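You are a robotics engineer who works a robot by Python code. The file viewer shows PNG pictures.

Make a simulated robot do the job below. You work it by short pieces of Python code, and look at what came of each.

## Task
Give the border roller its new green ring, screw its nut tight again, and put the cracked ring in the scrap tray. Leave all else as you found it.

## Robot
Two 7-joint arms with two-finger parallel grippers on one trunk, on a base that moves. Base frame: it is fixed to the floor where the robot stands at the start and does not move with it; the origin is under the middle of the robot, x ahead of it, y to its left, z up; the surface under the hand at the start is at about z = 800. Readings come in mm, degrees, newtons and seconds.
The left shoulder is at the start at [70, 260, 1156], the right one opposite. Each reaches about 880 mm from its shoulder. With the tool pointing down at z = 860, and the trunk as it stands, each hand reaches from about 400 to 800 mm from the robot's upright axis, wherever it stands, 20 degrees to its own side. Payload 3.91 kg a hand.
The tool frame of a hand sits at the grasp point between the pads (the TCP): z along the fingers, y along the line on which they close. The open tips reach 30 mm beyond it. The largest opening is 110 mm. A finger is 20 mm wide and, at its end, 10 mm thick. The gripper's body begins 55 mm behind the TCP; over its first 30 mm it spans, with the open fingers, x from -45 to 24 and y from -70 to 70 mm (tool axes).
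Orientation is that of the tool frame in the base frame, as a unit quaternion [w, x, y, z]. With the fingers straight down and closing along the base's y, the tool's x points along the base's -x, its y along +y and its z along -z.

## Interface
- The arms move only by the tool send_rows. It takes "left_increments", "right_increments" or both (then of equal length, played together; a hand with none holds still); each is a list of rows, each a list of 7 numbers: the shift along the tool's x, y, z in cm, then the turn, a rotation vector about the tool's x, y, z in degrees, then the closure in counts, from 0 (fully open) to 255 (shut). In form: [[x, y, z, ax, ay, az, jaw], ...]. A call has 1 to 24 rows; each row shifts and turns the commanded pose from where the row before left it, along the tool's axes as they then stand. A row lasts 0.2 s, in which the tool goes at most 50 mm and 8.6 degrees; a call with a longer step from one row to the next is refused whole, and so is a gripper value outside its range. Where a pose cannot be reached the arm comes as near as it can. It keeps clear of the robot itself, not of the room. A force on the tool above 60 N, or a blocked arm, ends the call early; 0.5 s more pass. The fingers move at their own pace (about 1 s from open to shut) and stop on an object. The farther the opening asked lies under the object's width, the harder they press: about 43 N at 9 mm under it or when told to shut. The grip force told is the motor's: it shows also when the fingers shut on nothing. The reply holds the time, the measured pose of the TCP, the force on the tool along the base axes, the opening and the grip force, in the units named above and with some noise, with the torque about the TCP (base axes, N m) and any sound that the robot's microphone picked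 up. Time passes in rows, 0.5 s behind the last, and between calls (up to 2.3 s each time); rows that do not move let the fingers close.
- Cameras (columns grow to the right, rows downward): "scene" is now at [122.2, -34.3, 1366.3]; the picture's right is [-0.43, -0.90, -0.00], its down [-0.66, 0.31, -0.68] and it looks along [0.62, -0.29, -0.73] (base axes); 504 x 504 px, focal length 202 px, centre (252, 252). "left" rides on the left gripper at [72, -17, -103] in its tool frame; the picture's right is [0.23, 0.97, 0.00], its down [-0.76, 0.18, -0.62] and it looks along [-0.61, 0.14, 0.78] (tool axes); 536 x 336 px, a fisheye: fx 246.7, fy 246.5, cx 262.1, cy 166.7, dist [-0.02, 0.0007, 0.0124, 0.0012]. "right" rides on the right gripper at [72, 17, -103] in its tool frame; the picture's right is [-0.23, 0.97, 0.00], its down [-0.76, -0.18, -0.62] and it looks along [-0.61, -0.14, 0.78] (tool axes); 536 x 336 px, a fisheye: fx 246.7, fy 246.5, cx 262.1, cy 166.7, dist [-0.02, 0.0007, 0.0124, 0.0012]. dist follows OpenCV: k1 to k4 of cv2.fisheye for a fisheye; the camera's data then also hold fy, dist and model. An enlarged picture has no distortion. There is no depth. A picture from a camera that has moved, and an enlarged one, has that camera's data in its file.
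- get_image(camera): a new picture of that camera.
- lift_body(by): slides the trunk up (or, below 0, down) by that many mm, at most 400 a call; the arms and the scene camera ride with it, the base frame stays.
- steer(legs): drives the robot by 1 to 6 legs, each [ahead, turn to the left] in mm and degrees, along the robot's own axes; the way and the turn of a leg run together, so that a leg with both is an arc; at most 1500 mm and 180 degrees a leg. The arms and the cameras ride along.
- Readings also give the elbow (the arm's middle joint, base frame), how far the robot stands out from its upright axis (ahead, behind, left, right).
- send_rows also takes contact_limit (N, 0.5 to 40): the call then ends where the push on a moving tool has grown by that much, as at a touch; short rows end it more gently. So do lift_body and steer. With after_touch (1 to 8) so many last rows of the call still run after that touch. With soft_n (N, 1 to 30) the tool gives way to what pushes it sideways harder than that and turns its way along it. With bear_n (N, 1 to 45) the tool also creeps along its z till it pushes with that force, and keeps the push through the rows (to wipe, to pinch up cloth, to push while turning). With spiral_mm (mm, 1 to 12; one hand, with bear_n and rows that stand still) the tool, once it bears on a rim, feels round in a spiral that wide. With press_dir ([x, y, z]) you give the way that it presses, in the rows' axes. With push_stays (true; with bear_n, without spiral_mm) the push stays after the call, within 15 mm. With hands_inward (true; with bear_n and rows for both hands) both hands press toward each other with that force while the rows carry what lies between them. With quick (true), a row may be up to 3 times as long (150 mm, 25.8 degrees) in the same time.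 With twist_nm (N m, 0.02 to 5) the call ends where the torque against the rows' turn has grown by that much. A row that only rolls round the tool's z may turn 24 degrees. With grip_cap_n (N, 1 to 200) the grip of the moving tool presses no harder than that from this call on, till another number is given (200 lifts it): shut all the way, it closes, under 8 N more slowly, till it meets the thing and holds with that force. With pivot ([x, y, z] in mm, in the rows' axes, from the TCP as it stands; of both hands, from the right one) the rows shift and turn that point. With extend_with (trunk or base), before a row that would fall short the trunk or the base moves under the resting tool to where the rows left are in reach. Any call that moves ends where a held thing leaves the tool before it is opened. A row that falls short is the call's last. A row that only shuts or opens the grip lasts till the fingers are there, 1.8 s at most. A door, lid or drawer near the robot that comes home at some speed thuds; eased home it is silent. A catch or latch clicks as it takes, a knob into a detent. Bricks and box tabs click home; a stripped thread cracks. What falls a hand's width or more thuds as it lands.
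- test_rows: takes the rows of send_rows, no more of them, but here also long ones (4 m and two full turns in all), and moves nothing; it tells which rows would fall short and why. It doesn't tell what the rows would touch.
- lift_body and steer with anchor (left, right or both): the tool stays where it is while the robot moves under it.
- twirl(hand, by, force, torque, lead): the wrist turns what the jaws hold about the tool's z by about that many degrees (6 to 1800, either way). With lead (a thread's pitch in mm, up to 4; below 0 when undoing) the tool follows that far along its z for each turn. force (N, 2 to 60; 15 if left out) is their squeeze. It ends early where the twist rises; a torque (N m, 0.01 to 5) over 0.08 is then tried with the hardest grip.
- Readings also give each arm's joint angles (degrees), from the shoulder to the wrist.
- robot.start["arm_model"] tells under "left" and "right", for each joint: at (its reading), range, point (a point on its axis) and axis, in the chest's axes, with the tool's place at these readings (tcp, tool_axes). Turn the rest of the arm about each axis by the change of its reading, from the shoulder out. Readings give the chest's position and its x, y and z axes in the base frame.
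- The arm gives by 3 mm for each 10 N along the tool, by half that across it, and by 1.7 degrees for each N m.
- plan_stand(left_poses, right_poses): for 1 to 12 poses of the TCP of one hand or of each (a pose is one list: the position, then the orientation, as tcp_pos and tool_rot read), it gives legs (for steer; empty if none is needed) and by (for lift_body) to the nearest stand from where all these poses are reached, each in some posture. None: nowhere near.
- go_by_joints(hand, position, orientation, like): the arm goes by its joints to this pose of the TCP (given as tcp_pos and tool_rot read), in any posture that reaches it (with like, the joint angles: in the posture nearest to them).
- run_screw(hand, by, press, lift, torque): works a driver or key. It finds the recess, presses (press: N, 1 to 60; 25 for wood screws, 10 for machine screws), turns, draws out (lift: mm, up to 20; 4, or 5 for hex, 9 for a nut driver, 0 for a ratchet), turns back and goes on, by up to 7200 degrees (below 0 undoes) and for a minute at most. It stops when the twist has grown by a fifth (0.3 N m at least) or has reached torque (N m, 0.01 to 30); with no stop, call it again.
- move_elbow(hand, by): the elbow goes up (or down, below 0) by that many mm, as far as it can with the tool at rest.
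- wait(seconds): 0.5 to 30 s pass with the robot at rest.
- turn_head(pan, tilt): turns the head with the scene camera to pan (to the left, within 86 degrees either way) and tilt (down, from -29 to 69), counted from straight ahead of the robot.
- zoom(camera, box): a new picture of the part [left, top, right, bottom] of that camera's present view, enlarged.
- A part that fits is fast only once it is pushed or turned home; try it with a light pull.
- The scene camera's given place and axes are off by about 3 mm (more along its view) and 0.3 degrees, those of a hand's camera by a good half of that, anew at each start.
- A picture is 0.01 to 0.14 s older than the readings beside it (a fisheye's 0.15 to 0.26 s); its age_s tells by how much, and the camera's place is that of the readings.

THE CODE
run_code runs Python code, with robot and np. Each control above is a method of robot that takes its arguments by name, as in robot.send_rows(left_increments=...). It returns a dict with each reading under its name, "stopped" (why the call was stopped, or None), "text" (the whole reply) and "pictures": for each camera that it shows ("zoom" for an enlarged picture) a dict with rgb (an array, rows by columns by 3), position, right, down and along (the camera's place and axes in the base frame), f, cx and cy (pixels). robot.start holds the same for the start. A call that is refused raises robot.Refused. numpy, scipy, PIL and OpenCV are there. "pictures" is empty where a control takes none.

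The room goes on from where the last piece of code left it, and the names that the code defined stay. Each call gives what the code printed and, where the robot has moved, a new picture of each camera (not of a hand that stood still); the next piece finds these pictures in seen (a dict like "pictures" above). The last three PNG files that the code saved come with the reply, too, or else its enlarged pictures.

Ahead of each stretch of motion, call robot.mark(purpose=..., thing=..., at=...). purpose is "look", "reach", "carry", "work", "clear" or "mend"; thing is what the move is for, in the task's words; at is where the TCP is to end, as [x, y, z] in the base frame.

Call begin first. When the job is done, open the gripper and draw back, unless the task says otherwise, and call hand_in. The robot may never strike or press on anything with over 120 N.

Request:
begin()

```text
The code runs in /workdir/runs/start0.
time: 0.0
left_tcp_pos: [314.6, -38.9, 1078.9]
left_tool_rot: [0.0, 0.0, 1.0, 0.0]
left_ft_force: [1.2, 0.5, -0.5]
left_wrist_torque: [0.02, -0.01, 0.0]
left_grip_width: 110.1
left_finger_force: 0.1
left_joint angles: [125.4, -4.7, -84.7, 117.5, -73.5, 31.7, -141.3]
left_elbow: [373.7, 198.2, 1376.3]
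right_tcp_pos: [382.5, -409.9, 1079.9]
right_tool_rot: [-0.001, 0.0, 1.0, -0.001]
right_ft_force: [0.1, 0.2, 0.2]
right_wrist_torque: [-0.04, -0.03, 0.0]
right_grip_width: 109.9
right_finger_force: 0.1
right_joint angles: [-13.7, 137.5, 16.4, 127.3, -56.2, 33.0, 150.6]
right_elbow: [165.4, -511.1, 1425.1]
trunk travel left (down, up): [-666.0, 274.0]
robot x, y, heading: [0.7, 2.2, -0.1]
stands out: [457.0, 284.0, 323.0, 591.0]
chest position: [0.7, 0.5, 1156.0]
chest axes: [[1.0, 0.0, -0.0001], [0.0, 1.0, 0.0002], [0.0001, -0.0002, 1.0]]
head pan, tilt: [-25.2, 47.0]
at 0 s; pictures: scene, right, left
```

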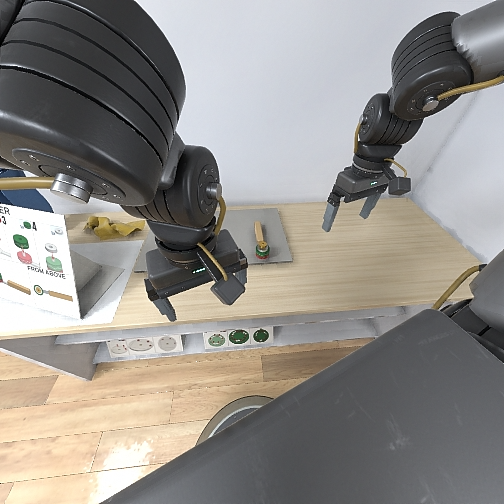

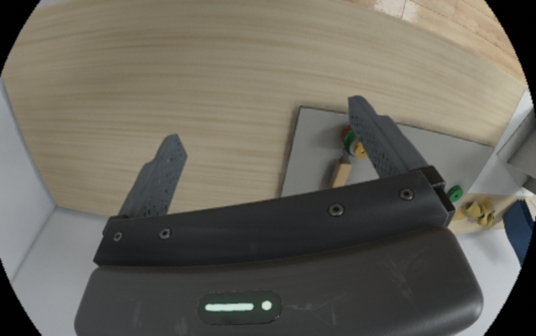

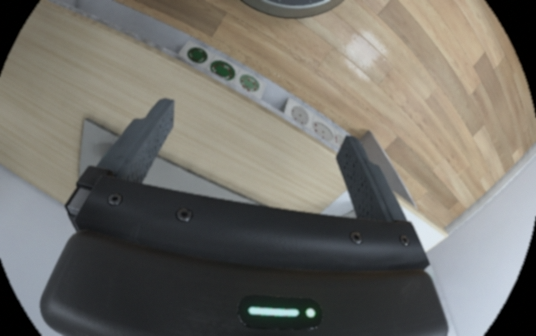

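```python
from PIL import Image
import cv2
print(robot.start.keys())
print(robot.start["arm_model"])
a=robot.zoom(camera="scene", box=[220,200,304,284])
b=robot.zoom(camera="scene", box=[0,195,130,325])
c=robot.zoom(camera="right", box=[290,90,500,230])
print(a['text'])
for k,v in a['pictures']['zoom'].items():
    if k!='rgb': print(k,v)
```

```text
dict_keys(['stopped', 'text', 'time', 'left_tcp_pos', 'left_tool_rot', 'left_ft_force', 'left_wrist_torque', 'left_grip_width', 'left_finger_force', 'left_joint angles', 'left_elbow', 'right_tcp_pos', 'right_tool_rot', 'right_ft_force', 'right_wrist_torque', 'right_grip_width', 'right_finger_force', 'right_joint angles', 'right_elbow', 'trunk travel left (down, up)', 'robot x, y, heading', 'stands out', 'chest position', 'chest axes', 'head pan, tilt', 'pictures', 'arm_model'])
{'left': {'at': [125.37, -4.71, -84.68, 117.54, -73.52, 31.65, -141.33], 'range': [[-66.0, 170.0], [-23.0, 147.0], [-147.0, 147.0], [2.0, 144.0], [-84.0, 84.0], [-115.0, 115.0], [-172.0, 172.0]], 'point': [[69.8, 188.0, 0.0], [69.8, 260.4, 0.0], [162.1, 251.1, 65.5], [373.6, 198.6, 219.3], [282.3, -13.3, 179.5], [314.1, -38.7, 113.5], [314.1, -38.7, 58.5]], 'axis': [[0.0, -1.0, 0.0002], [-0.579, 0.0002, 0.8153], [-0.8126, 0.0819, -0.577], [0.5703, -0.0926, -0.8162], [-0.6649, 0.5315, -0.5248], [0.6244, 0.7811, 0.0001], [-0.0001, 0.0, 1.0]], 'slides': [False, False, False, False, False, False, False], 'tcp': [314.1, -38.7, -76.5], 'tool_axes': [[-1.0, -0.0006, -0.0001], [-0.0006, 1.0, 0.0], [0.0001, 0.0, -1.0]]}, 'right': {'at': [-13.71, 137.5, 16.42, 127.26, -56.17, 33.02, 150.63], 'range': [[-66.0, 170.0], [-23.0, 147.0], [-147.0, 147.0], [2.0, 144.0], [-84.0, 84.0], [-115.0, 115.0], [-172.0, 172.0]], 'point': [[69.8, -187.5, 0.1], [69.8, -259.9, 0.1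], [89.7, -336.6, 81.5], [166.3, -509.0, 269.9], [344.8, -388.4, 178.5], [381.7, -409.1, 113.5], [381.7, -409.1, 58.5]], 'axis': [[0.0, -1.0, 0.0002], [-0.9715, 0.0, 0.2369], [0.1747, -0.6754, 0.7165], [-0.1212, 0.7074, 0.6964], [0.7306, -0.4114, 0.545], [0.4907, 0.8713, -0.0001], [0.0, -0.0002, -1.0]], 'slides': [False, False, False, False, False, False, False], 'tcp': [381.7, -409.1, -76.5], 'tool_axes': [[-1.0, 0.0003, 0.0], [0.0003, 1.0, -0.0002], [0.0, -0.0002, -1.0]]}}
6.00 times; it has an f, cx and cy of its own
position [ 122.2  -34.3 1366.3]
right [-4.263e-01 -9.046e-01 -1.000e-04]
down [-0.6618  0.3119 -0.6817]
along [ 0.6167 -0.2905 -0.7316]
f 1209.1
cx 192.0
cy 312.0
age_s 0.046
at 0 s; pictures: 002_zoom.png, 003_zoom.png, 004_zoom.png
```

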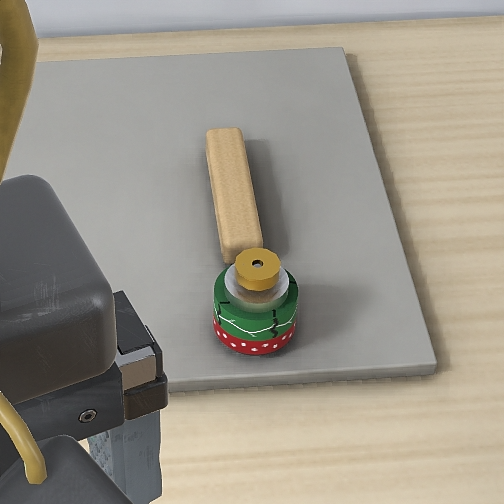

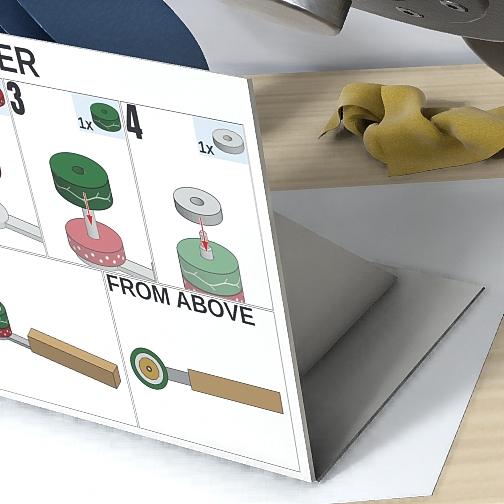

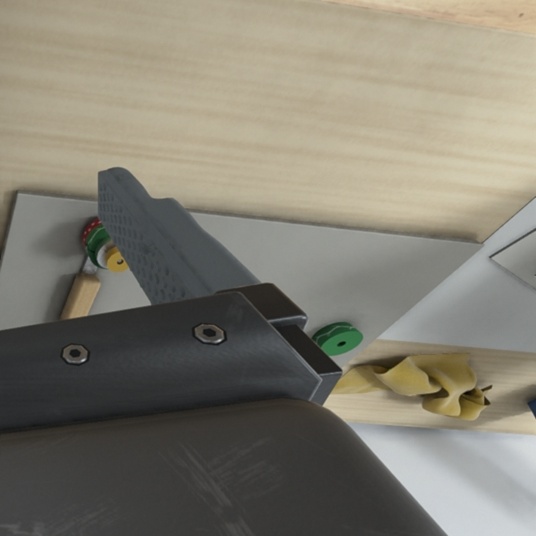

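```python
S0=a['pictures']['zoom']
R0=c['pictures']['zoom']
robot.mark(purpose="look", thing="instruction card and scrap tray", at=[314.6,-38.9,1078.9])
r=robot.turn_head(pan=15, tilt=47)
print(r['text'])
```

```text
time: 1.5
left_tcp_pos: [314.6, -38.9, 1078.9]
left_tool_rot: [0.0, 0.0, 1.0, 0.0]
left_ft_force: [-0.6, 1.0, 0.3]
left_wrist_torque: [0.01, 0.02, 0.02]
left_grip_width: 110.1
left_finger_force: 0.1
left_joint angles: [125.4, -4.7, -84.7, 117.5, -73.5, 31.7, -141.3]
left_elbow: [373.7, 198.2, 1376.3]
right_tcp_pos: [382.5, -409.9, 1079.9]
right_tool_rot: [-0.001, 0.0, 1.0, -0.001]
right_ft_force: [-0.4, 0.3, 1.1]
right_wrist_torque: [0.02, 0.04, 0.02]
right_grip_width: 109.9
right_finger_force: 0.1
right_joint angles: [-13.7, 137.5, 16.4, 127.3, -56.2, 33.0, 150.6]
right_elbow: [165.4, -511.1, 1425.1]
trunk travel left (down, up): [-666.0, 274.0]
robot x, y, heading: [0.7, 2.2, -0.1]
stands out: [457.0, 284.0, 323.0, 591.0]
chest position: [0.7, 0.5, 1156.0]
chest axes: [[1.0, 0.0, -0.0001], [0.0, 1.0, 0.0002], [0.0001, -0.0002, 1.0]]
head pan, tilt: [15.0, 47.0]
at 1 s; pictures: scene
```

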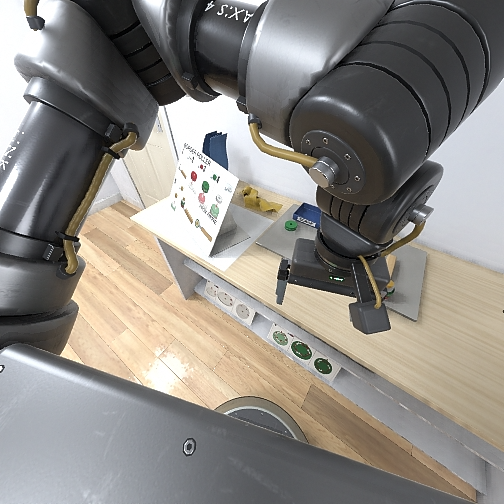

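```python
S1full=seen['scene']
a=robot.zoom(camera="scene", box=[150,135,270,255])
b=robot.zoom(camera="scene", box=[256,185,340,269])
c=robot.zoom(camera="scene", box=[160,140,244,224])
S1=b['pictures']['zoom']
card=a['pictures']['zoom']
for k,v in S1.items():
    if k!='rgb': print(k,v)
```

```text
position [ 127.2   20.2 1366.3]
right [ 2.581e-01 -9.661e-01 -2.000e-04]
down [-0.7068 -0.1886 -0.6818]
along [ 0.6587  0.1761 -0.7315]
f 1209.1
cx -24.0
cy 402.0
age_s 0.047
at 1 s; pictures: 007_zoom.png, 008_zoom.png, 009_zoom.png
```

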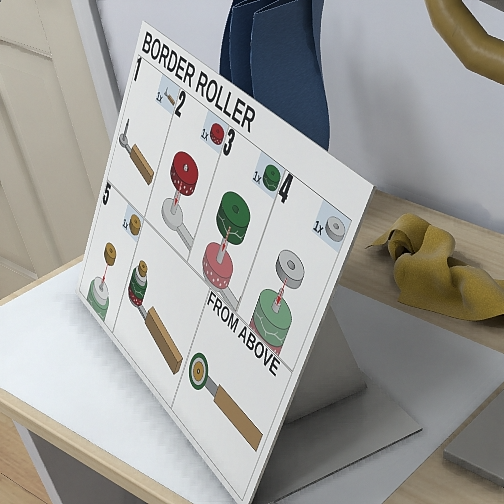

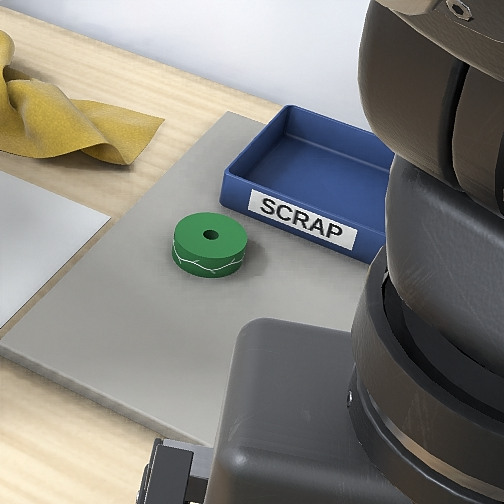

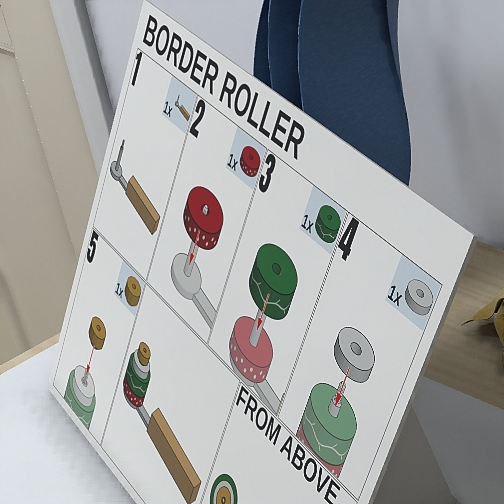

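```python
def ray(P,u,v):
    if 'dist' in P and P.get('dist') is not None and P.get('model','')!='pinhole':
        K=np.array([[P['f'],0,P['cx']],[0,P.get('fy',P['f']),P['cy']],[0,0,1.]])
        xy=cv2.fisheye.undistortPoints(np.array([[[u,v]]],float),K,np.array(P['dist'],float)).ravel()
    else:
        xy=np.array([(u-P['cx'])/P['f'],(v-P['cy'])/P['f']])
    d=np.array(P['right'])*xy[0]+np.array(P['down'])*xy[1]+np.array(P['along'])
    return np.array(P['position'],float), d/np.linalg.norm(d)
def onz(P,u,v,z):
    o,d=ray(P,u,v); return o+d*(z-o[2])/d[2]
def proj(P,X):
    X=np.atleast_2d(np.array(X,float))-np.array(P['position'])
    c=np.stack([X@np.array(P['right']),X@np.array(P['down']),X@np.array(P['along'])],1)
    if 'dist' in P and P.get('dist') is not None:
        K=np.array([[P['f'],0,P['cx']],[0,P.get('fy',P['f']),P['cy']],[0,0,1.]])
        return cv2.fisheye.distortPoints((c[:,:2]/c[:,2:]).reshape(-1,1,2),K,np.array(P['dist'],float)).reshape(-1,2)
    return np.stack([c[:,0]/c[:,2]*P['f']+P['cx'],c[:,1]/c[:,2]*P['f']+P['cy']],1)
def tri(*rs):
    A=np.zeros((3,3));b=np.zeros(3)
    for o,d in rs:
        M=np.eye(3)-np.outer(d,d);A+=M;b+=M@o
    X=np.linalg.solve(A,b)
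    return X,[float(np.linalg.norm(np.cross(X-o,d))) for o,d in rs]
np.set_printoptions(precision=2,suppress=True)
print({k:v for k,v in R0.items() if k!='rgb'})
print('nut top',tri(ray(S0,257.5,263.5),ray(R0,120,261)))
print('new ring top',tri(ray(S1,210.5,234.5),ray(R0,341.5,343.5)))
for z in (800,806,810):
    print(z,'mat corner near right',onz(S0,437,366,z),'far right',onz(S0,342,47,z),'near left',onz(S1,0,342,z),'far left',onz(S1,228,112,z))
print('mat corner',tri(ray(S0,437,366),ray(R0,18,192)))
z=robot.zoom(camera="scene", box=[160,138,244,222])['pictures']['zoom']
z2=robot.zoom(camera="scene", box=[160,175,244,259])['pictures']['zoom']
# rectification
src=np.float32([[143,21],[374,187],[245,504],[78,292]])/4.2+np.float32([150,135])
dst=np.float32([[0,0],[1400,0],[1400,1000],[0,1000]])
big=np.zeros((121*6,504,3),np.uint8); big[:504]=z['rgb']; big[37*6:]=z2['rgb']
H=cv2.getPerspectiveTransform(((src-np.float32([160,138]))*6).astype(np.float32),dst)
Image.fromarray(cv2.warpPerspective(big,H,(1400,1000),flags=cv2.INTER_CUBIC)).save('card.png')
Image.fromarray(S0['rgb'][220:380,180:340]).resize((960,960),Image.BICUBIC).save('r.png')
Image.fromarray(S1['rgb'][185:305,150:270]).resize((960,960),Image.BICUBIC).save('n.png')
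```

```text
{'position': array([ 308.4, -391.2, 1181.6]), 'right': array([0.23, 0.97, 0.  ]), 'down': array([ 0.76, -0.18,  0.62]), 'along': array([ 0.61, -0.14, -0.78]), 'f': 374.9, 'cx': -42.7, 'cy': 285.4, 'age_s': 0.205}
nut top (array([ 555.91, -280.92,  872.49]), [0.8409717076280527, 0.8409717076280199])
new ring top (array([799.88,  32.75, 832.56]), [1.9461220172880063, 1.94612201728799])
800 mat corner near right [ 494.32 -376.03  800.  ] far right [ 811.7  -492.52  800.  ] near left [694.5  155.17 800.  ] far left [1006.56   40.12  800.  ]
806 mat corner near right [ 490.38 -372.41  806.  ] far right [ 804.39 -487.66  806.  ] near left [688.49 153.74 806.  ] far left [997.24  39.91 806.  ]
810 mat corner near right [ 487.75 -370.    810.  ] far right [ 799.52 -484.42  810.  ] near left [684.48 152.79 810.  ] far left [991.03  39.77 810.  ]
mat corner (array([ 485.63, -367.5 ,  814.17]), [0.5303435187227984, 0.5303435187228723])
at 1 s; pictures: card.png, r.png, n.png
```

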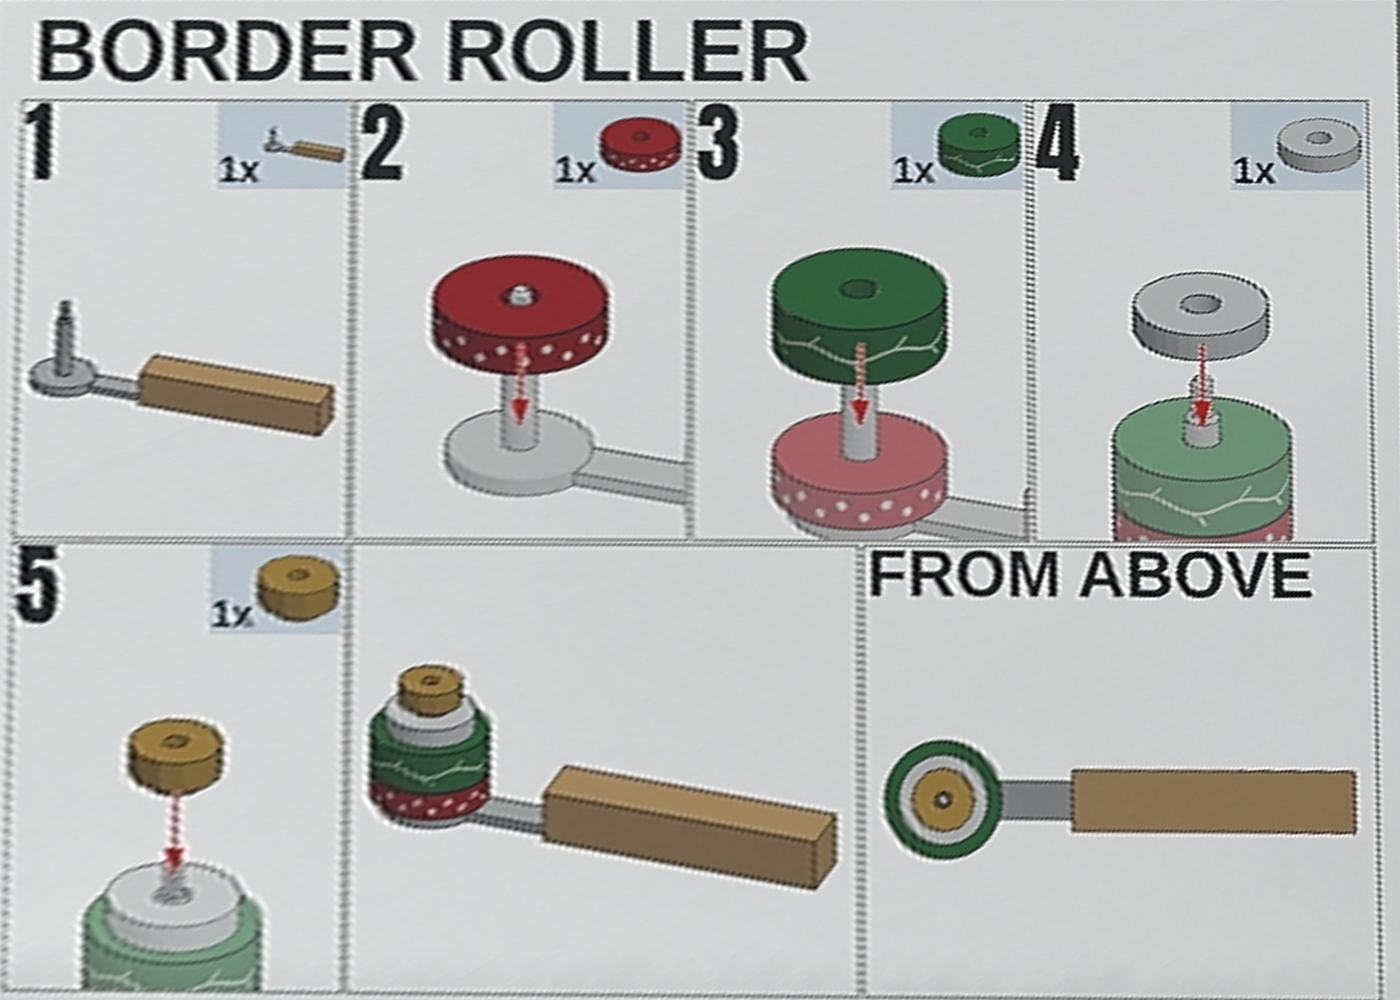

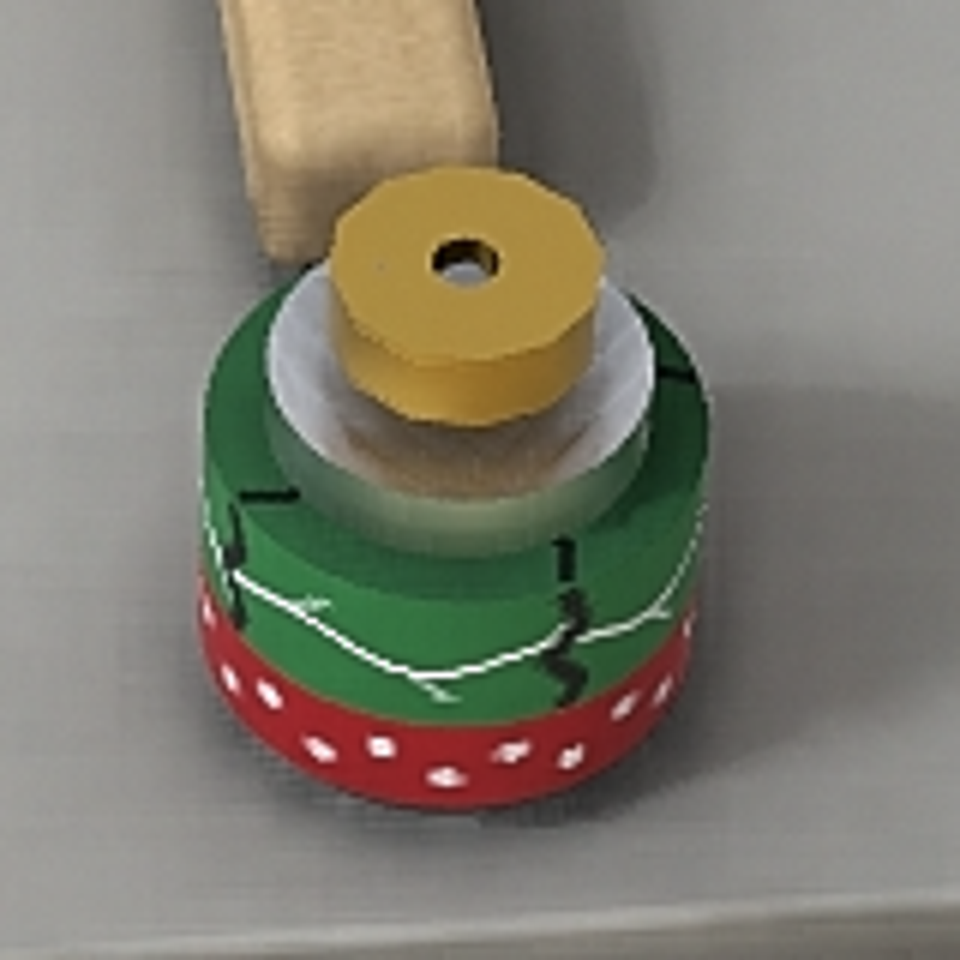

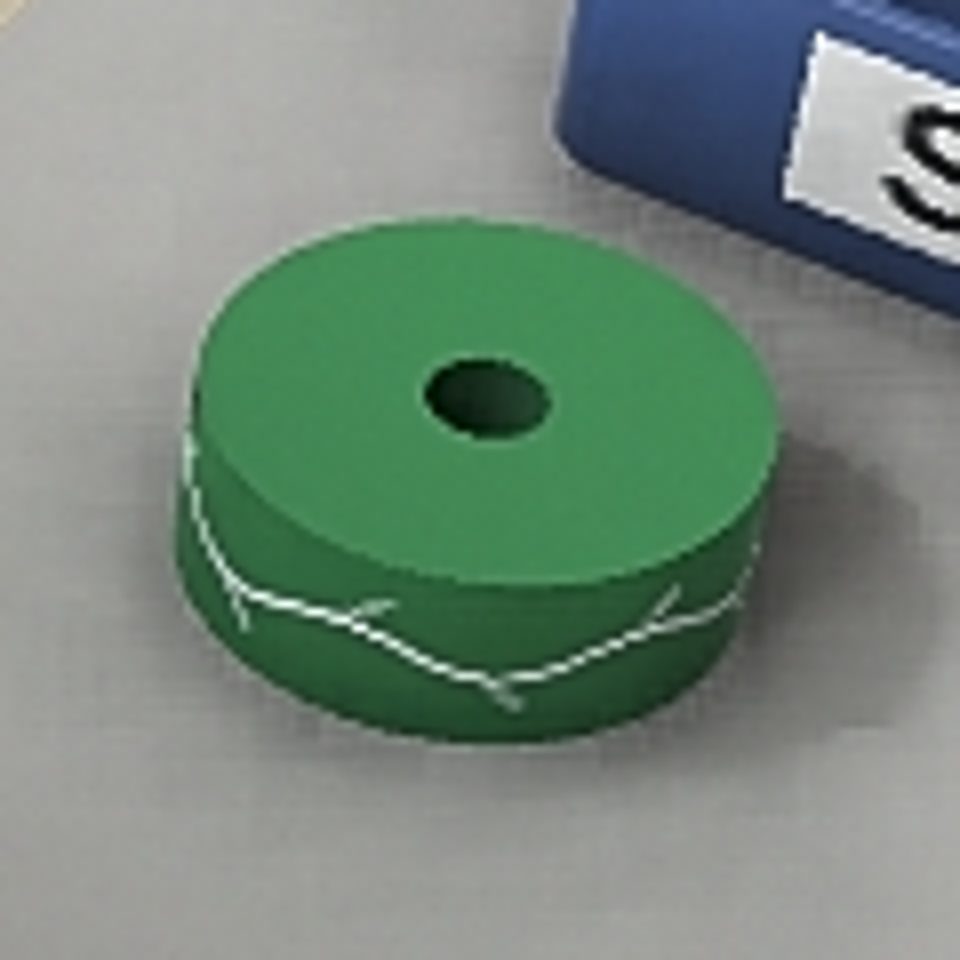

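```python
F0=robot.start['pictures']['scene']
for z in (800,806):
    print('table edge',z,onz(F0,2,335,z),onz(F0,200,318,z),onz(F0,425,302,z),'far',onz(F0,408,197,z),onz(F0,260,204,z))
for z in (832,838):
    print('handle top',z,onz(S0,207,130,z),onz(S0,241,128,z),onz(S0,222,246,z),onz(S0,262,243,z))
for z in (810,):
    print('tray bottom',onz(S1,221,204,z),onz(S1,370,260,z))
for z in (835,840):
    print('tray top',z,onz(S1,222,174,z),onz(S1,289,105,z),onz(S1,385,233,z))
print('handle bottom corner',onz(S0,224,263,812))
print('card foot',onz(card,422,431,803),onz(card,247,504,803),onz(card,78,292,803))
Image.fromarray(F0['rgb']).resize((1260,1260),Image.BICUBIC).save('a.png')
Image.fromarray(S1full['rgb']).resize((1260,1260),Image.BICUBIC).save('b.png')
```

```text
table edge 800 [610.59 502.93 800.  ] [424.63  -7.55 800.  ] [ 176.56 -656.5   800.  ] far [  607.23 -1151.08   800.  ] [ 875.75 -432.96  800.  ]
table edge 806 [605.41 497.24 806.  ] [421.43  -7.83 806.  ] [ 175.99 -649.9   806.  ] far [  602.09 -1139.25   806.  ] [ 867.76 -428.74  806.  ]
handle top 832 [ 726.19 -330.48  832.  ] [ 718.  -353.1  832. ] [ 616.38 -288.2   832.  ] [ 607.97 -312.49  832.  ]
handle top 838 [ 719.41 -327.16  838.  ] [ 711.31 -349.52  838.  ] [ 610.83 -285.34  838.  ] [ 602.52 -309.37  838.  ]
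tray bottom [869.13  30.27 810.  ] [832.35 -79.33 810.  ]
tray top 835 [871.31  33.51 835.  ] [974.09  -5.86 835.  ] [832.63 -83.63 835.  ]
tray top 840 [864.31  33.38 840.  ] [966.12  -5.61 840.  ] [825.99 -82.65 840.  ]
handle bottom corner [ 620.01 -291.84  812.  ]
card foot [710.58 182.6  803.  ] [577.52 309.1  803.  ] [836.13 632.54 803.  ]
at 1 s; pictures: a.png, b.png
```

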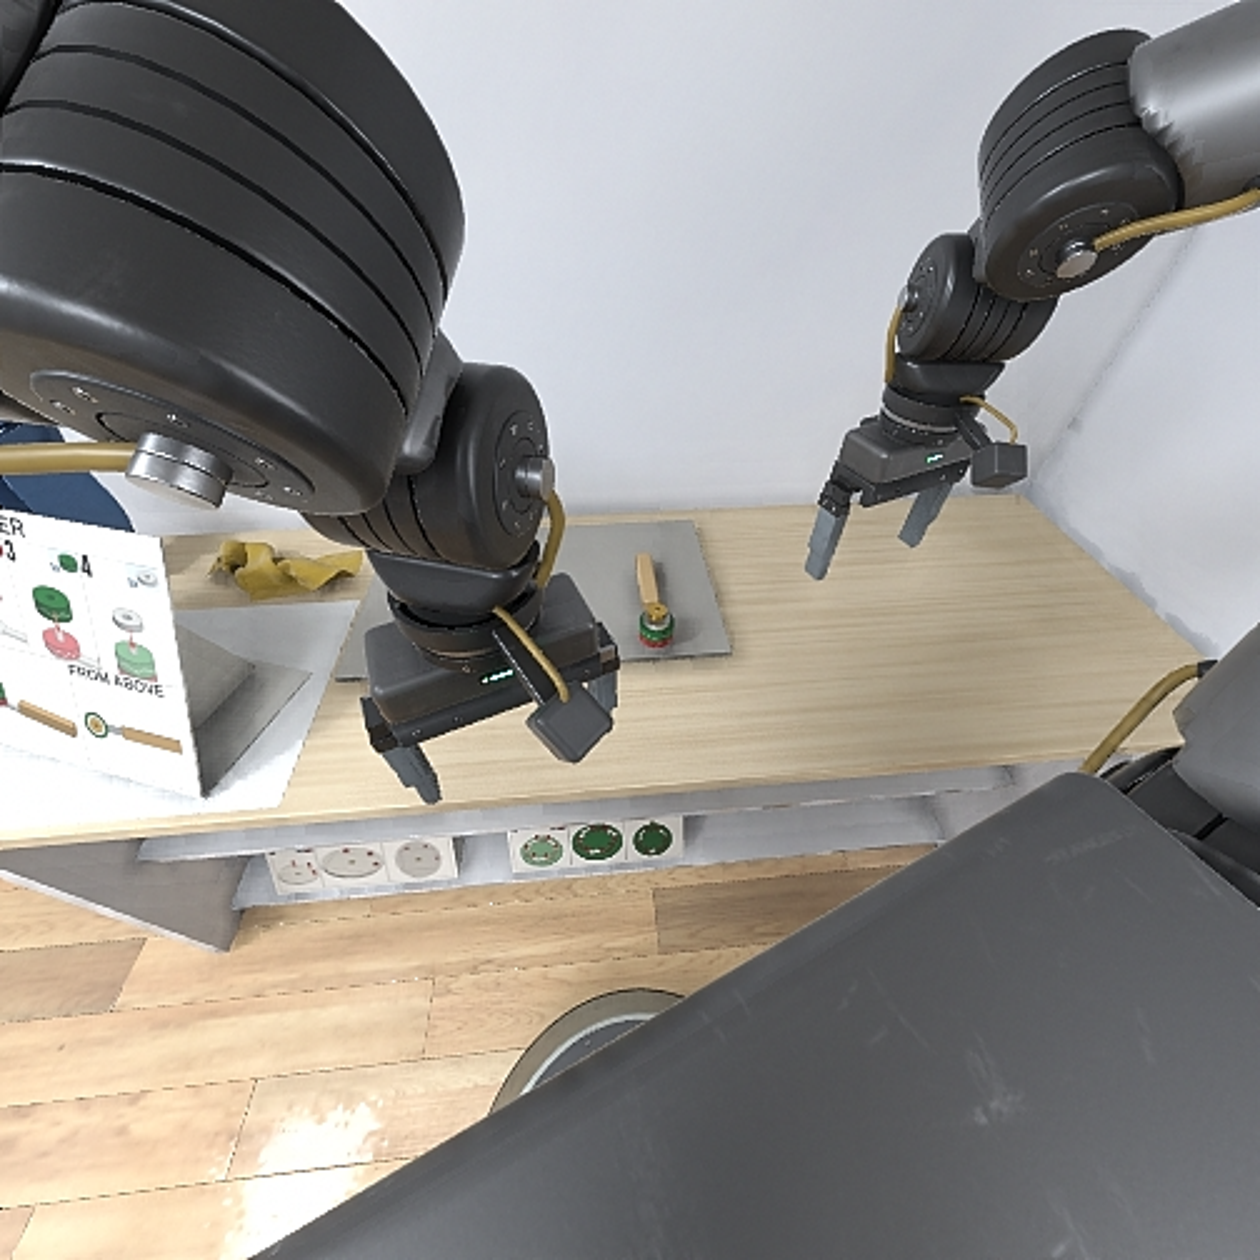

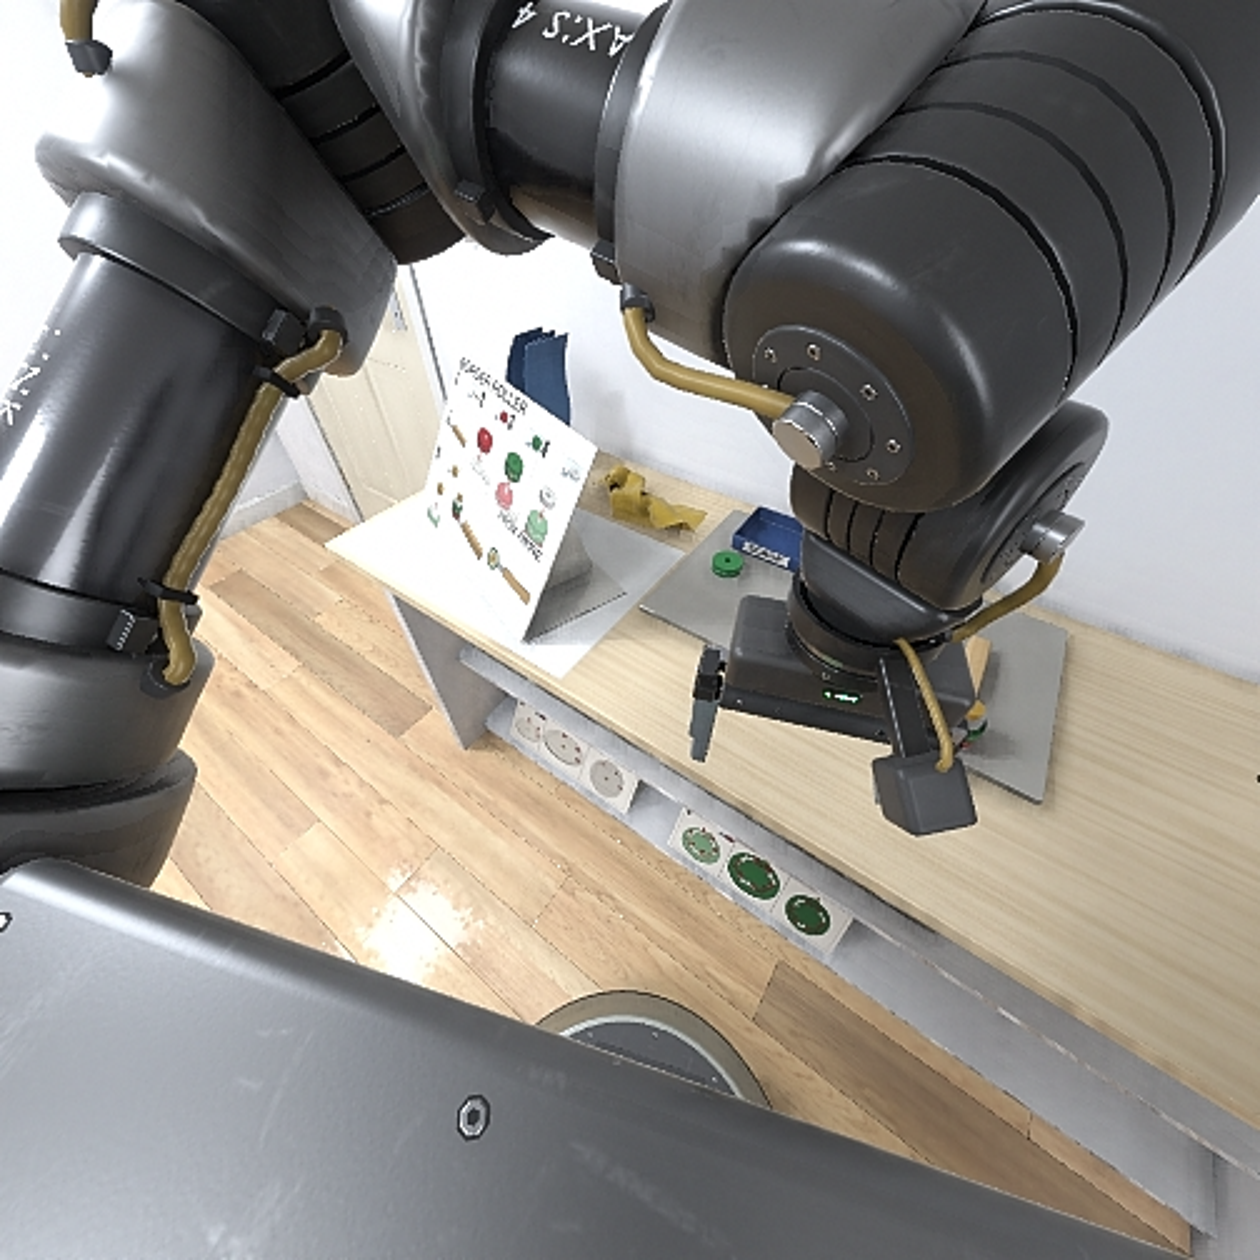

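```python
from scipy.spatial.transform import Rotation as Ro, Slerp
from scipy.optimize import least_squares
TH=np.radians(-20.5)
e1=np.array([np.cos(TH),np.sin(TH),0]); e2=np.array([-np.sin(TH),np.cos(TH),0]); ez=np.array([0,0,1.])
def T(x,y,z): return e1*x+e2*y+ez*z
def toT(p): p=np.array(p); return np.array([p@e1,p@e2,p[2]])
L0=robot.start['pictures']['left']
print('panel foot',toT(onz(F0,92,380,0)))
X,e=tri(ray(F0,239,337),ray(L0,223,70)); print('socket',toT(X),e)
X,e=tri(ray(F0,167,343),ray(L0,301,115)); print('socket',toT(X),e)
for z in (50,100,200,300,400): print('shelf edge',z,toT(onz(F0,200,354,z)),'base rim',onz(F0,240,396,z))
AM=robot.start['arm_model']
def fk(side,q):
    m=AM[side]; R=np.eye(3); t=np.zeros(3); pts=[]
    for i in range(7):
        p=np.array(m['point'][i]); a=np.array(m['axis'][i]); a=a/np.linalg.norm(a)
        pts.append(R@p+t)
        Ri=Ro.from_rotvec(a*np.radians(q[i]-m['at'][i])).as_matrix()
        t=R@(p-Ri@p)+t; R=R@Ri
    return R@np.array(m['tcp'])+t, R@np.array(m['tool_axes']).T, np.array(pts)
def Rz(a): return Ro.from_euler('z',a,degrees=True).as_matrix()
DOWN=np.diag([-1.,1,-1])
def ori(yaw,lean=0):  # lean>0: wrist goes toward the tool's -x side (away from the robot at yaw 0)
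    return Rz(yaw)@Ro.from_euler('y',lean,degrees=True).as_matrix()@DOWN
def q2R(q): return Ro.from_quat([q[1],q[2],q[3],q[0]]).as_matrix()
def R2q(R): x,y,z,w=Ro.from_matrix(R).as_quat(); return [float(w),float(x),float(y),float(z)]
def ik(side,p,R,chest,head,q0):
    C=Rz(head); pl=C.T@(np.array(p)-chest); Rl=C.T@R
    rg=np.array(AM[side]['range']); q0=np.clip(q0,rg[:,0]+2.1,rg[:,1]-2.1)
    def f(q):
        a,b,_=fk(side,q); return np.r_[a-pl,Ro.from_matrix(b@Rl.T).as_rotvec()*300,(q-q0)*0.01]
    s=least_squares(f,q0,bounds=(rg[:,0]+2,rg[:,1]-2))
    return s.x,np.linalg.norm(s.fun[:6]),(C@fk(side,s.x)[2].T).T+chest
for adv,dz in ((110,0),(110,-60)):
    ch=T(adv,0,1156+dz)
    print('adv',adv,dz)
    for nm,s,p,R in (('nut','left',T(619,-68,893),ori(-20.5)),('ring','left',T(737,311,846),ori(-20.5)),('tray','left',T(850,262,850),ori(-20.5)),
                     ('h0','right',T(768,-65,846),ori(-20.5)),('h10','right',T(768,-65,846),ori(-20.5,10)),('h20','right',T(768,-65,846),ori(-20.5,20)),
                     ('h0f','right',T(768,-65,846),ori(159.5)),('h10f','right',T(768,-65,846),ori(159.5,-10)),('h15f','right',T(768,-65,846),ori(159.5,-15))):
        q0=np.array(AM[s]['at'],float)
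        if nm.endswith('f'): q0[6]-=180
        q,e,pts=ik(s,p,R,ch,-20.5,q0); print(nm,q.round(0),round(e,1),'elbow',toT(pts[3]).round(),'w',toT(pts[4]).round())
print(robot.plan_stand(left_poses=[list(T(619,-68,893))+R2q(ori(-20.5)),list(T(737,311,846))+R2q(ori(-20.5)),list(T(850,262,850))+R2q(ori(-20.5))],right_poses=[list(T(768,-65,846))+R2q(ori(159.5,-10))]))
```

```text
panel foot [457.01 918.25   0.  ]
socket [627.82  58.29   9.85] [2.9103491064027875, 2.9103491064027516]
socket [547.05 438.43 228.89] [0.8205761754251154, 0.8205761754250509]
shelf edge 50 [531.87 293.85  50.  ] base rim [304.87 -49.13  50.  ]
shelf edge 100 [516.47 283.09 100.  ] base rim [297.94 -48.57 100.  ]
shelf edge 200 [485.67 261.58 200.  ] base rim [284.06 -47.44 200.  ]
shelf edge 300 [454.87 240.06 300.  ] base rim [270.18 -46.31 300.  ]
shelf edge 400 [424.08 218.55 400.  ] base rim [256.3  -45.19 400.  ]
adv 110 0
nut [ 112.  -17. -128.   80.  -49.   28. -170.] 0.0 elbow [ 516.  127. 1272.] w [ 583.  -62. 1152.]
ring [ 114.   15. -145.  102.  -45.    4. -170.] 152.1 elbow [ 529.  339. 1283.] w [ 623.  205. 1115.]
tray [ 110.    8. -145.   80.  -39.   16. -170.] 183.4 elbow [ 544.  296. 1259.] w [ 688.  179. 1117.]
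h0 [-64. 145.  51. 108. -40.   8. 163.] 225.1 elbow [ 479. -457. 1280.] w [ 604. -287. 1180.]
h10 [-64. 145.  51. 106. -42.  16. 164.] 240.2 elbow [ 479. -457. 1281.] w [ 611. -290. 1183.]
h20 [-64. 145.  51. 104. -43.  24. 166.] 257.5 elbow [ 479. -457. 1281.] w [ 616. -293. 1185.]
h0f [-64. 145.  51. 108. -40.   8. -17.] 225.1 elbow [ 479. -457. 1280.] w [ 604. -287. 1180.]
h10f [-64. 145.  51. 106. -42.  16. -16.] 240.2 elbow [ 479. -457. 1281.] w [ 610. -290. 1183.]
h15f [-64. 145.  51. 105. -42.  20. -15.] 248.6 elbow [ 479. -457. 1281.] w [ 613. -291. 1184.]
adv 110 -60
nut [ 119.  -16. -125.   81.  -50.   34. -170.] 0.0 elbow [ 501.  134. 1254.] w [ 577.  -61. 1148.]
ring [ 121.   16. -145.  104.  -45.    9. -170.] 150.1 elbow [ 509.  345. 1265.] w [ 616.  209. 1107.]
tray [ 116.    9. -145.   82.  -39.   20. -170.] 180.7 elbow [ 530.  300. 1237.] w [ 685.  182. 1106.]
h0 [-64. 145.  58. 106. -47.  11. 163.] 205.1 elbow [ 479. -455. 1224.] w [ 608. -275. 1149.]
h10 [-64. 145.  58. 104. -48.  19. 165.] 221.3 elbow [ 479. -455. 1224.] w [ 615. -279. 1152.]
h20 [-64. 145.  57. 103. -49.  27. 166.] 239.4 elbow [ 479. -455. 1223.] w [ 621. -283. 1152.]
h0f [-64. 145.  58. 106. -47.  11. -17.] 205.2 elbow [ 479. -455. 1224.] w [ 608. -275. 1149.]
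h10f [-64. 145.  58. 104. -48.  19. -15.] 221.3 elbow [ 479. -455. 1224.] w [ 615. -279. 1152.]
h15f [-64. 145.  58. 103. -48.  23. -15.] 230.2 elbow [ 479. -455. 1224.] w [ 618. -281. 1152.]
{'stopped': None, 'text': 'legs: [[225.0, 0.0], [0.0, -30.0]]\nby: -100.0', 'legs': [[225.0, 0.0], [0.0, -30.0]], 'by': -100.0, 'pictures': {}}
at 1 s; pictures: scene
```

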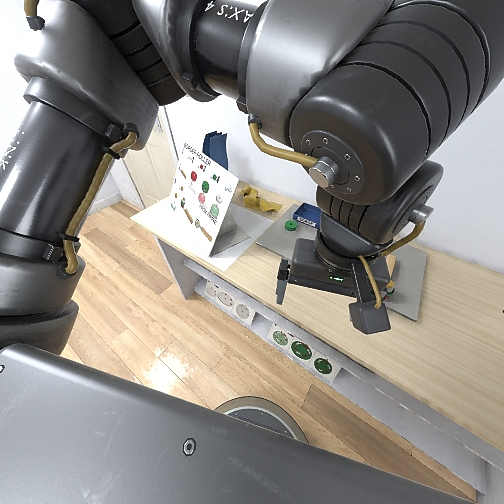

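```python
rng=np.random.default_rng(0)
def ikall(side,p,R,ch,head,n=30):
    rg=np.array(AM[side]['range']); out=[]
    for i in range(n):
        q0=rng.uniform(rg[:,0]+5,rg[:,1]-5)
        q,e,pts=ik(side,p,R,ch,head,q0); out.append((e,q,pts))
    return out
import time
t0=time.time()
ch=T(120,0,1100)
for nm,s,p,R in (('nut','left',T(619,-68,893),ori(-20.5)),('ring','left',T(737,311,846),ori(-20.5)),('tray','left',T(850,262,850),ori(-20.5)),
                     ('h0','right',T(768,-65,846),ori(-20.5)),('h10f','right',T(768,-65,846),ori(159.5,-10))):
    o=ikall(s,p,R,ch,-20.5,14); o.sort(key=lambda x:round(x[0]))
    print(nm)
    for e,q,pts in o[:7]: print('  ',round(e,1),q.round(),'elbow',toT(pts[3]).round(),'w',toT(pts[4]).round())
print(time.time()-t0)
U1=robot.zoom(camera="scene", box=[150,230,350,430])['pictures']['zoom']
U2=robot.zoom(camera="left", box=[160,0,420,220])['pictures']['zoom']
```

```text
nut
   0.0 [ 118.  -15. -122.   83.  -54.   31. -170.] elbow [ 516.  140. 1252.] w [ 580.  -61. 1150.]
   0.0 [ 118.  -15. -122.   83.  -54.   31. -170.] elbow [ 516.  140. 1252.] w [ 580.  -61. 1150.]
   0.0 [ 118.  -15. -122.   83.  -54.   31. -170.] elbow [ 516.  140. 1252.] w [ 580.  -61. 1150.]
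   18.6 [ 104.  -13. -101.   69.  -82.   19.  170.] elbow [ 543.  145. 1180.] w [ 614.  -77. 1156.]
   18.6 [ 104.  -13. -101.   69.  -82.   19.  170.] elbow [ 543.  145. 1180.] w [ 614.  -77. 1156.]
   117.4 [  82.  -21.   13.    4.  -82. -100.  102.] elbow [ 546.  132. 1080.] w [ 759.   45. 1036.]
   146.0 [ 88. -21. 145.   4.  82.  47. -78.] elbow [ 549.  141. 1065.] w [ 764.   50. 1071.]
ring
   0.0 [ 109.  -15.  130.   78.   59.   25. -153.] elbow [ 548.  184. 1201.] w [ 708.  326. 1106.]
   0.0 [ 114.   22. -144.   80.  -49.   29.  148.] elbow [ 527.  386. 1222.] w [ 705.  291. 1104.]
   0.0 [ 115.  -10.  145.   81.   43.   31. -162.] elbow [ 542.  209. 1233.] w [ 699.  323. 1103.]
   0.0 [  98.   30. -105.   71.  -82.   10.  131.] elbow [ 531.  423. 1139.] w [ 728.  301. 1112.]
   0.0 [  98.   30. -105.   71.  -82.   10.  131.] elbow [ 531.  423. 1139.] w [ 728.  301. 1112.]
   63.1 [ 81.  12.  10.   4. -82. -99.  69.] elbow [ 559.  344. 1070.] w [ 783.  389. 1019.]
   63.1 [ 81.  12.  10.   4. -82. -99.  69.] elbow [ 559.  344. 1070.] w [ 783.  389. 1019.]
tray
   0.0 [  66.    0.   -4.   43.   11. -109.   -9.] elbow [547. 259. 972.] w [ 777.  251. 1015.]
   0.0 [  65.    0.    1.   43.   -2. -109.    1.] elbow [547. 262. 970.] w [ 777.  264. 1015.]
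   14.4 [  97.    1. -145.   26.  -64.   51.  125.] elbow [ 569.  252. 1121.] w [ 798.  214. 1088.]
   14.4 [  97.    1. -145.   26.  -64.   51.  125.] elbow [ 569.  252. 1121.] w [ 798.  214. 1088.]
   14.4 [  97.    1. -145.   26.  -64.   51.  125.] elbow [ 569.  252. 1121.] w [ 798.  214. 1088.]
   14.4 [  97.   -1.  145.   26.   64.   51. -125.] elbow [ 569.  271. 1121.] w [ 797.  310. 1088.]
   14.4 [  97.    1. -145.   26.  -64.   51.  125.] elbow [ 569.  251. 1121.] w [ 798.  214. 1088.]
h0
   0.0 [ 109.   -9. -145.   60.  -43.   43.  168.] elbow [ 549. -182. 1195.] w [ 716.  -54. 1093.]
   0.0 [  96.   -7. -109.   38.  -82.   19.  136.] elbow [ 561. -184. 1129.] w [ 749.  -47. 1109.]
   0.0 [  96.   -7. -109.   38.  -82.   20.  136.] elbow [ 561. -184. 1129.] w [ 749.  -47. 1109.]
   0.0 [ 108.   -9. -143.   59.  -46.   42.  166.] elbow [ 550. -184. 1192.] w [ 717.  -53. 1094.]
   29.2 [  56.  -16.  -10.   56.    0. -113.   18.] elbow [ 509. -152.  925.] w [722. -80. 991.]
   29.2 [  56.  -16.  -10.   56.    0. -113.   18.] elbow [ 509. -152.  925.] w [722. -80. 991.]
   29.2 [  56.  -16.  -10.   56.    0. -113.   18.] elbow [ 509. -152.  925.] w [722. -80. 991.]
h10f
   5.1 [  75.  -21.  -22.   15.   65. -113.  139.] elbow [ 535. -113. 1040.] w [ 748.  -20. 1011.]
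   5.1 [  75.  -21.  -22.   15.   65. -113.  139.] elbow [ 535. -113. 1040.] w [ 748.  -20. 1011.]
   5.1 [  75.  -21.  -22.   15.   65. -113.  139.] elbow [ 535. -113. 1040.] w [ 748.  -20. 1011.]
   5.1 [  75.  -21.  -22.   15.   65. -113.  139.] elbow [ 535. -113. 1040.] w [ 748.  -20. 1011.]
   7.0 [ 100.  -15. -145.   34.  -66.   59.  -36.] elbow [ 549. -142. 1135.] w [ 747.  -29. 1082.]
   7.0 [ 100.  -15. -145.   34.  -66.   59.  -36.] elbow [ 549. -142. 1135.] w [ 747.  -29. 1082.]
   7.0 [ 100.  -15. -145.   34.  -66.   59.  -36.] elbow [ 549. -142. 1135.] w [ 747.  -29. 1082.]
3.0879786014556885
at 1 s; pictures: 014_zoom.png, 015_zoom.png
```

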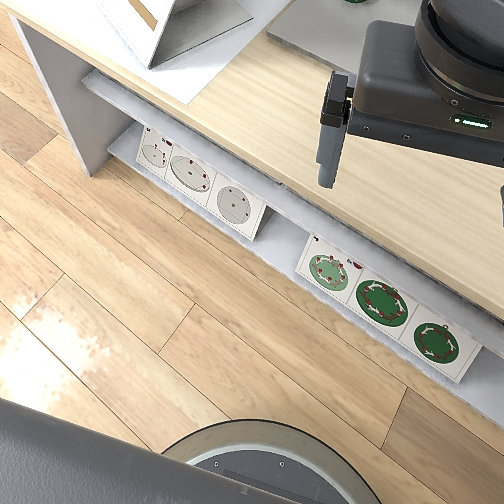

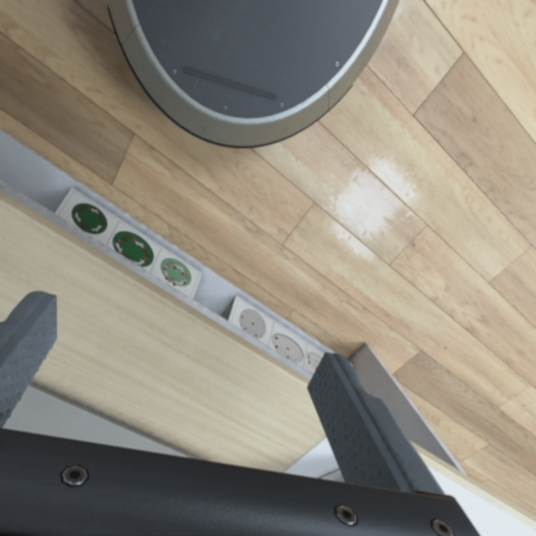

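```python
for a_,b_ in (((296,268),(203,271)),((459,382),(72,187)),((252,240),(237,295)),((91,177),(365,342))):
    X,e=tri(ray(U1,*a_),ray(U2,*b_)); print(toT(X),e)
def handsph(side,p,R,w=60):
    sg=-1 if side=='left' else 1
    L=[([0,s*(w/2+6),z],12) for s in (-1,1) for z in (20,0,-20,-40)]
    L+=[([x,y,-72],20) for x in (-27,6) for y in (-54,-18,18,54)]
    L+=[([-8,y,-95],30) for y in (-35,0,35)]
    L+=[([0,0,-130],42),([80,sg*19,-112],31),([50,sg*12,-125],18)]
    return np.array([p+R@np.array(c) for c,r in L]),np.array([r for c,r in L],float)
def armsph(side,q,ch,head,w=60):
    p,R,pts=fk(side,q); C=Rz(head); p=C@p+ch; R=C@R; pts=(C@pts.T).T+ch
    c,r=handsph(side,p,R,w)
    cc=[pts[5],pts[4]]+[pts[4]+(pts[3]-pts[4])*t for t in (.25,.5,.75,1)]+[pts[3]+(pts[1]-pts[3])*t for t in (.25,.5,.75)]
    rr=[50,58,50,45,50,62,55,50,55]
    return np.vstack([c,cc]),np.r_[r,rr]
im=cv2.resize(F0['rgb'],(1260,1260),interpolation=cv2.INTER_CUBIC)
for s in ('left','right'):
    c,r=armsph(s,AM[s]['at'],np.array([0.7,0.5,1156]),0,110)
    for ci,ri in zip(c,r):
        d=ci-F0['position']; D=np.linalg.norm(d); d/=D
        if d@F0['along']<0.3: continue
        u=np.cross(d,ez);u/=np.linalg.norm(u);v=np.cross(d,u); t=np.linspace(0,2*np.pi,40)[:,None]
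        rr=ri/np.sqrt(1-(ri/D)**2)
        cv2.polylines(im,[(proj(F0,ci+rr*(np.cos(t)*u+np.sin(t)*v))*2.5).astype(np.int32)],True,(255,0,0),1)
Image.fromarray(im).save('a.png')
```

```text
[517.33 242.73 187.51] [1.2038023442414139, 1.2038023442413681]
[ 555.79 -153.49   78.1 ] [4.530703513828521, 4.530703513828378]
[535.12 380.54 124.76] [1.1850249162239708, 1.1850249162239106]
[441.76 890.52  46.91] [1.0174455520570775, 1.0174455520573527]
at 1 s; pictures: a.png
```

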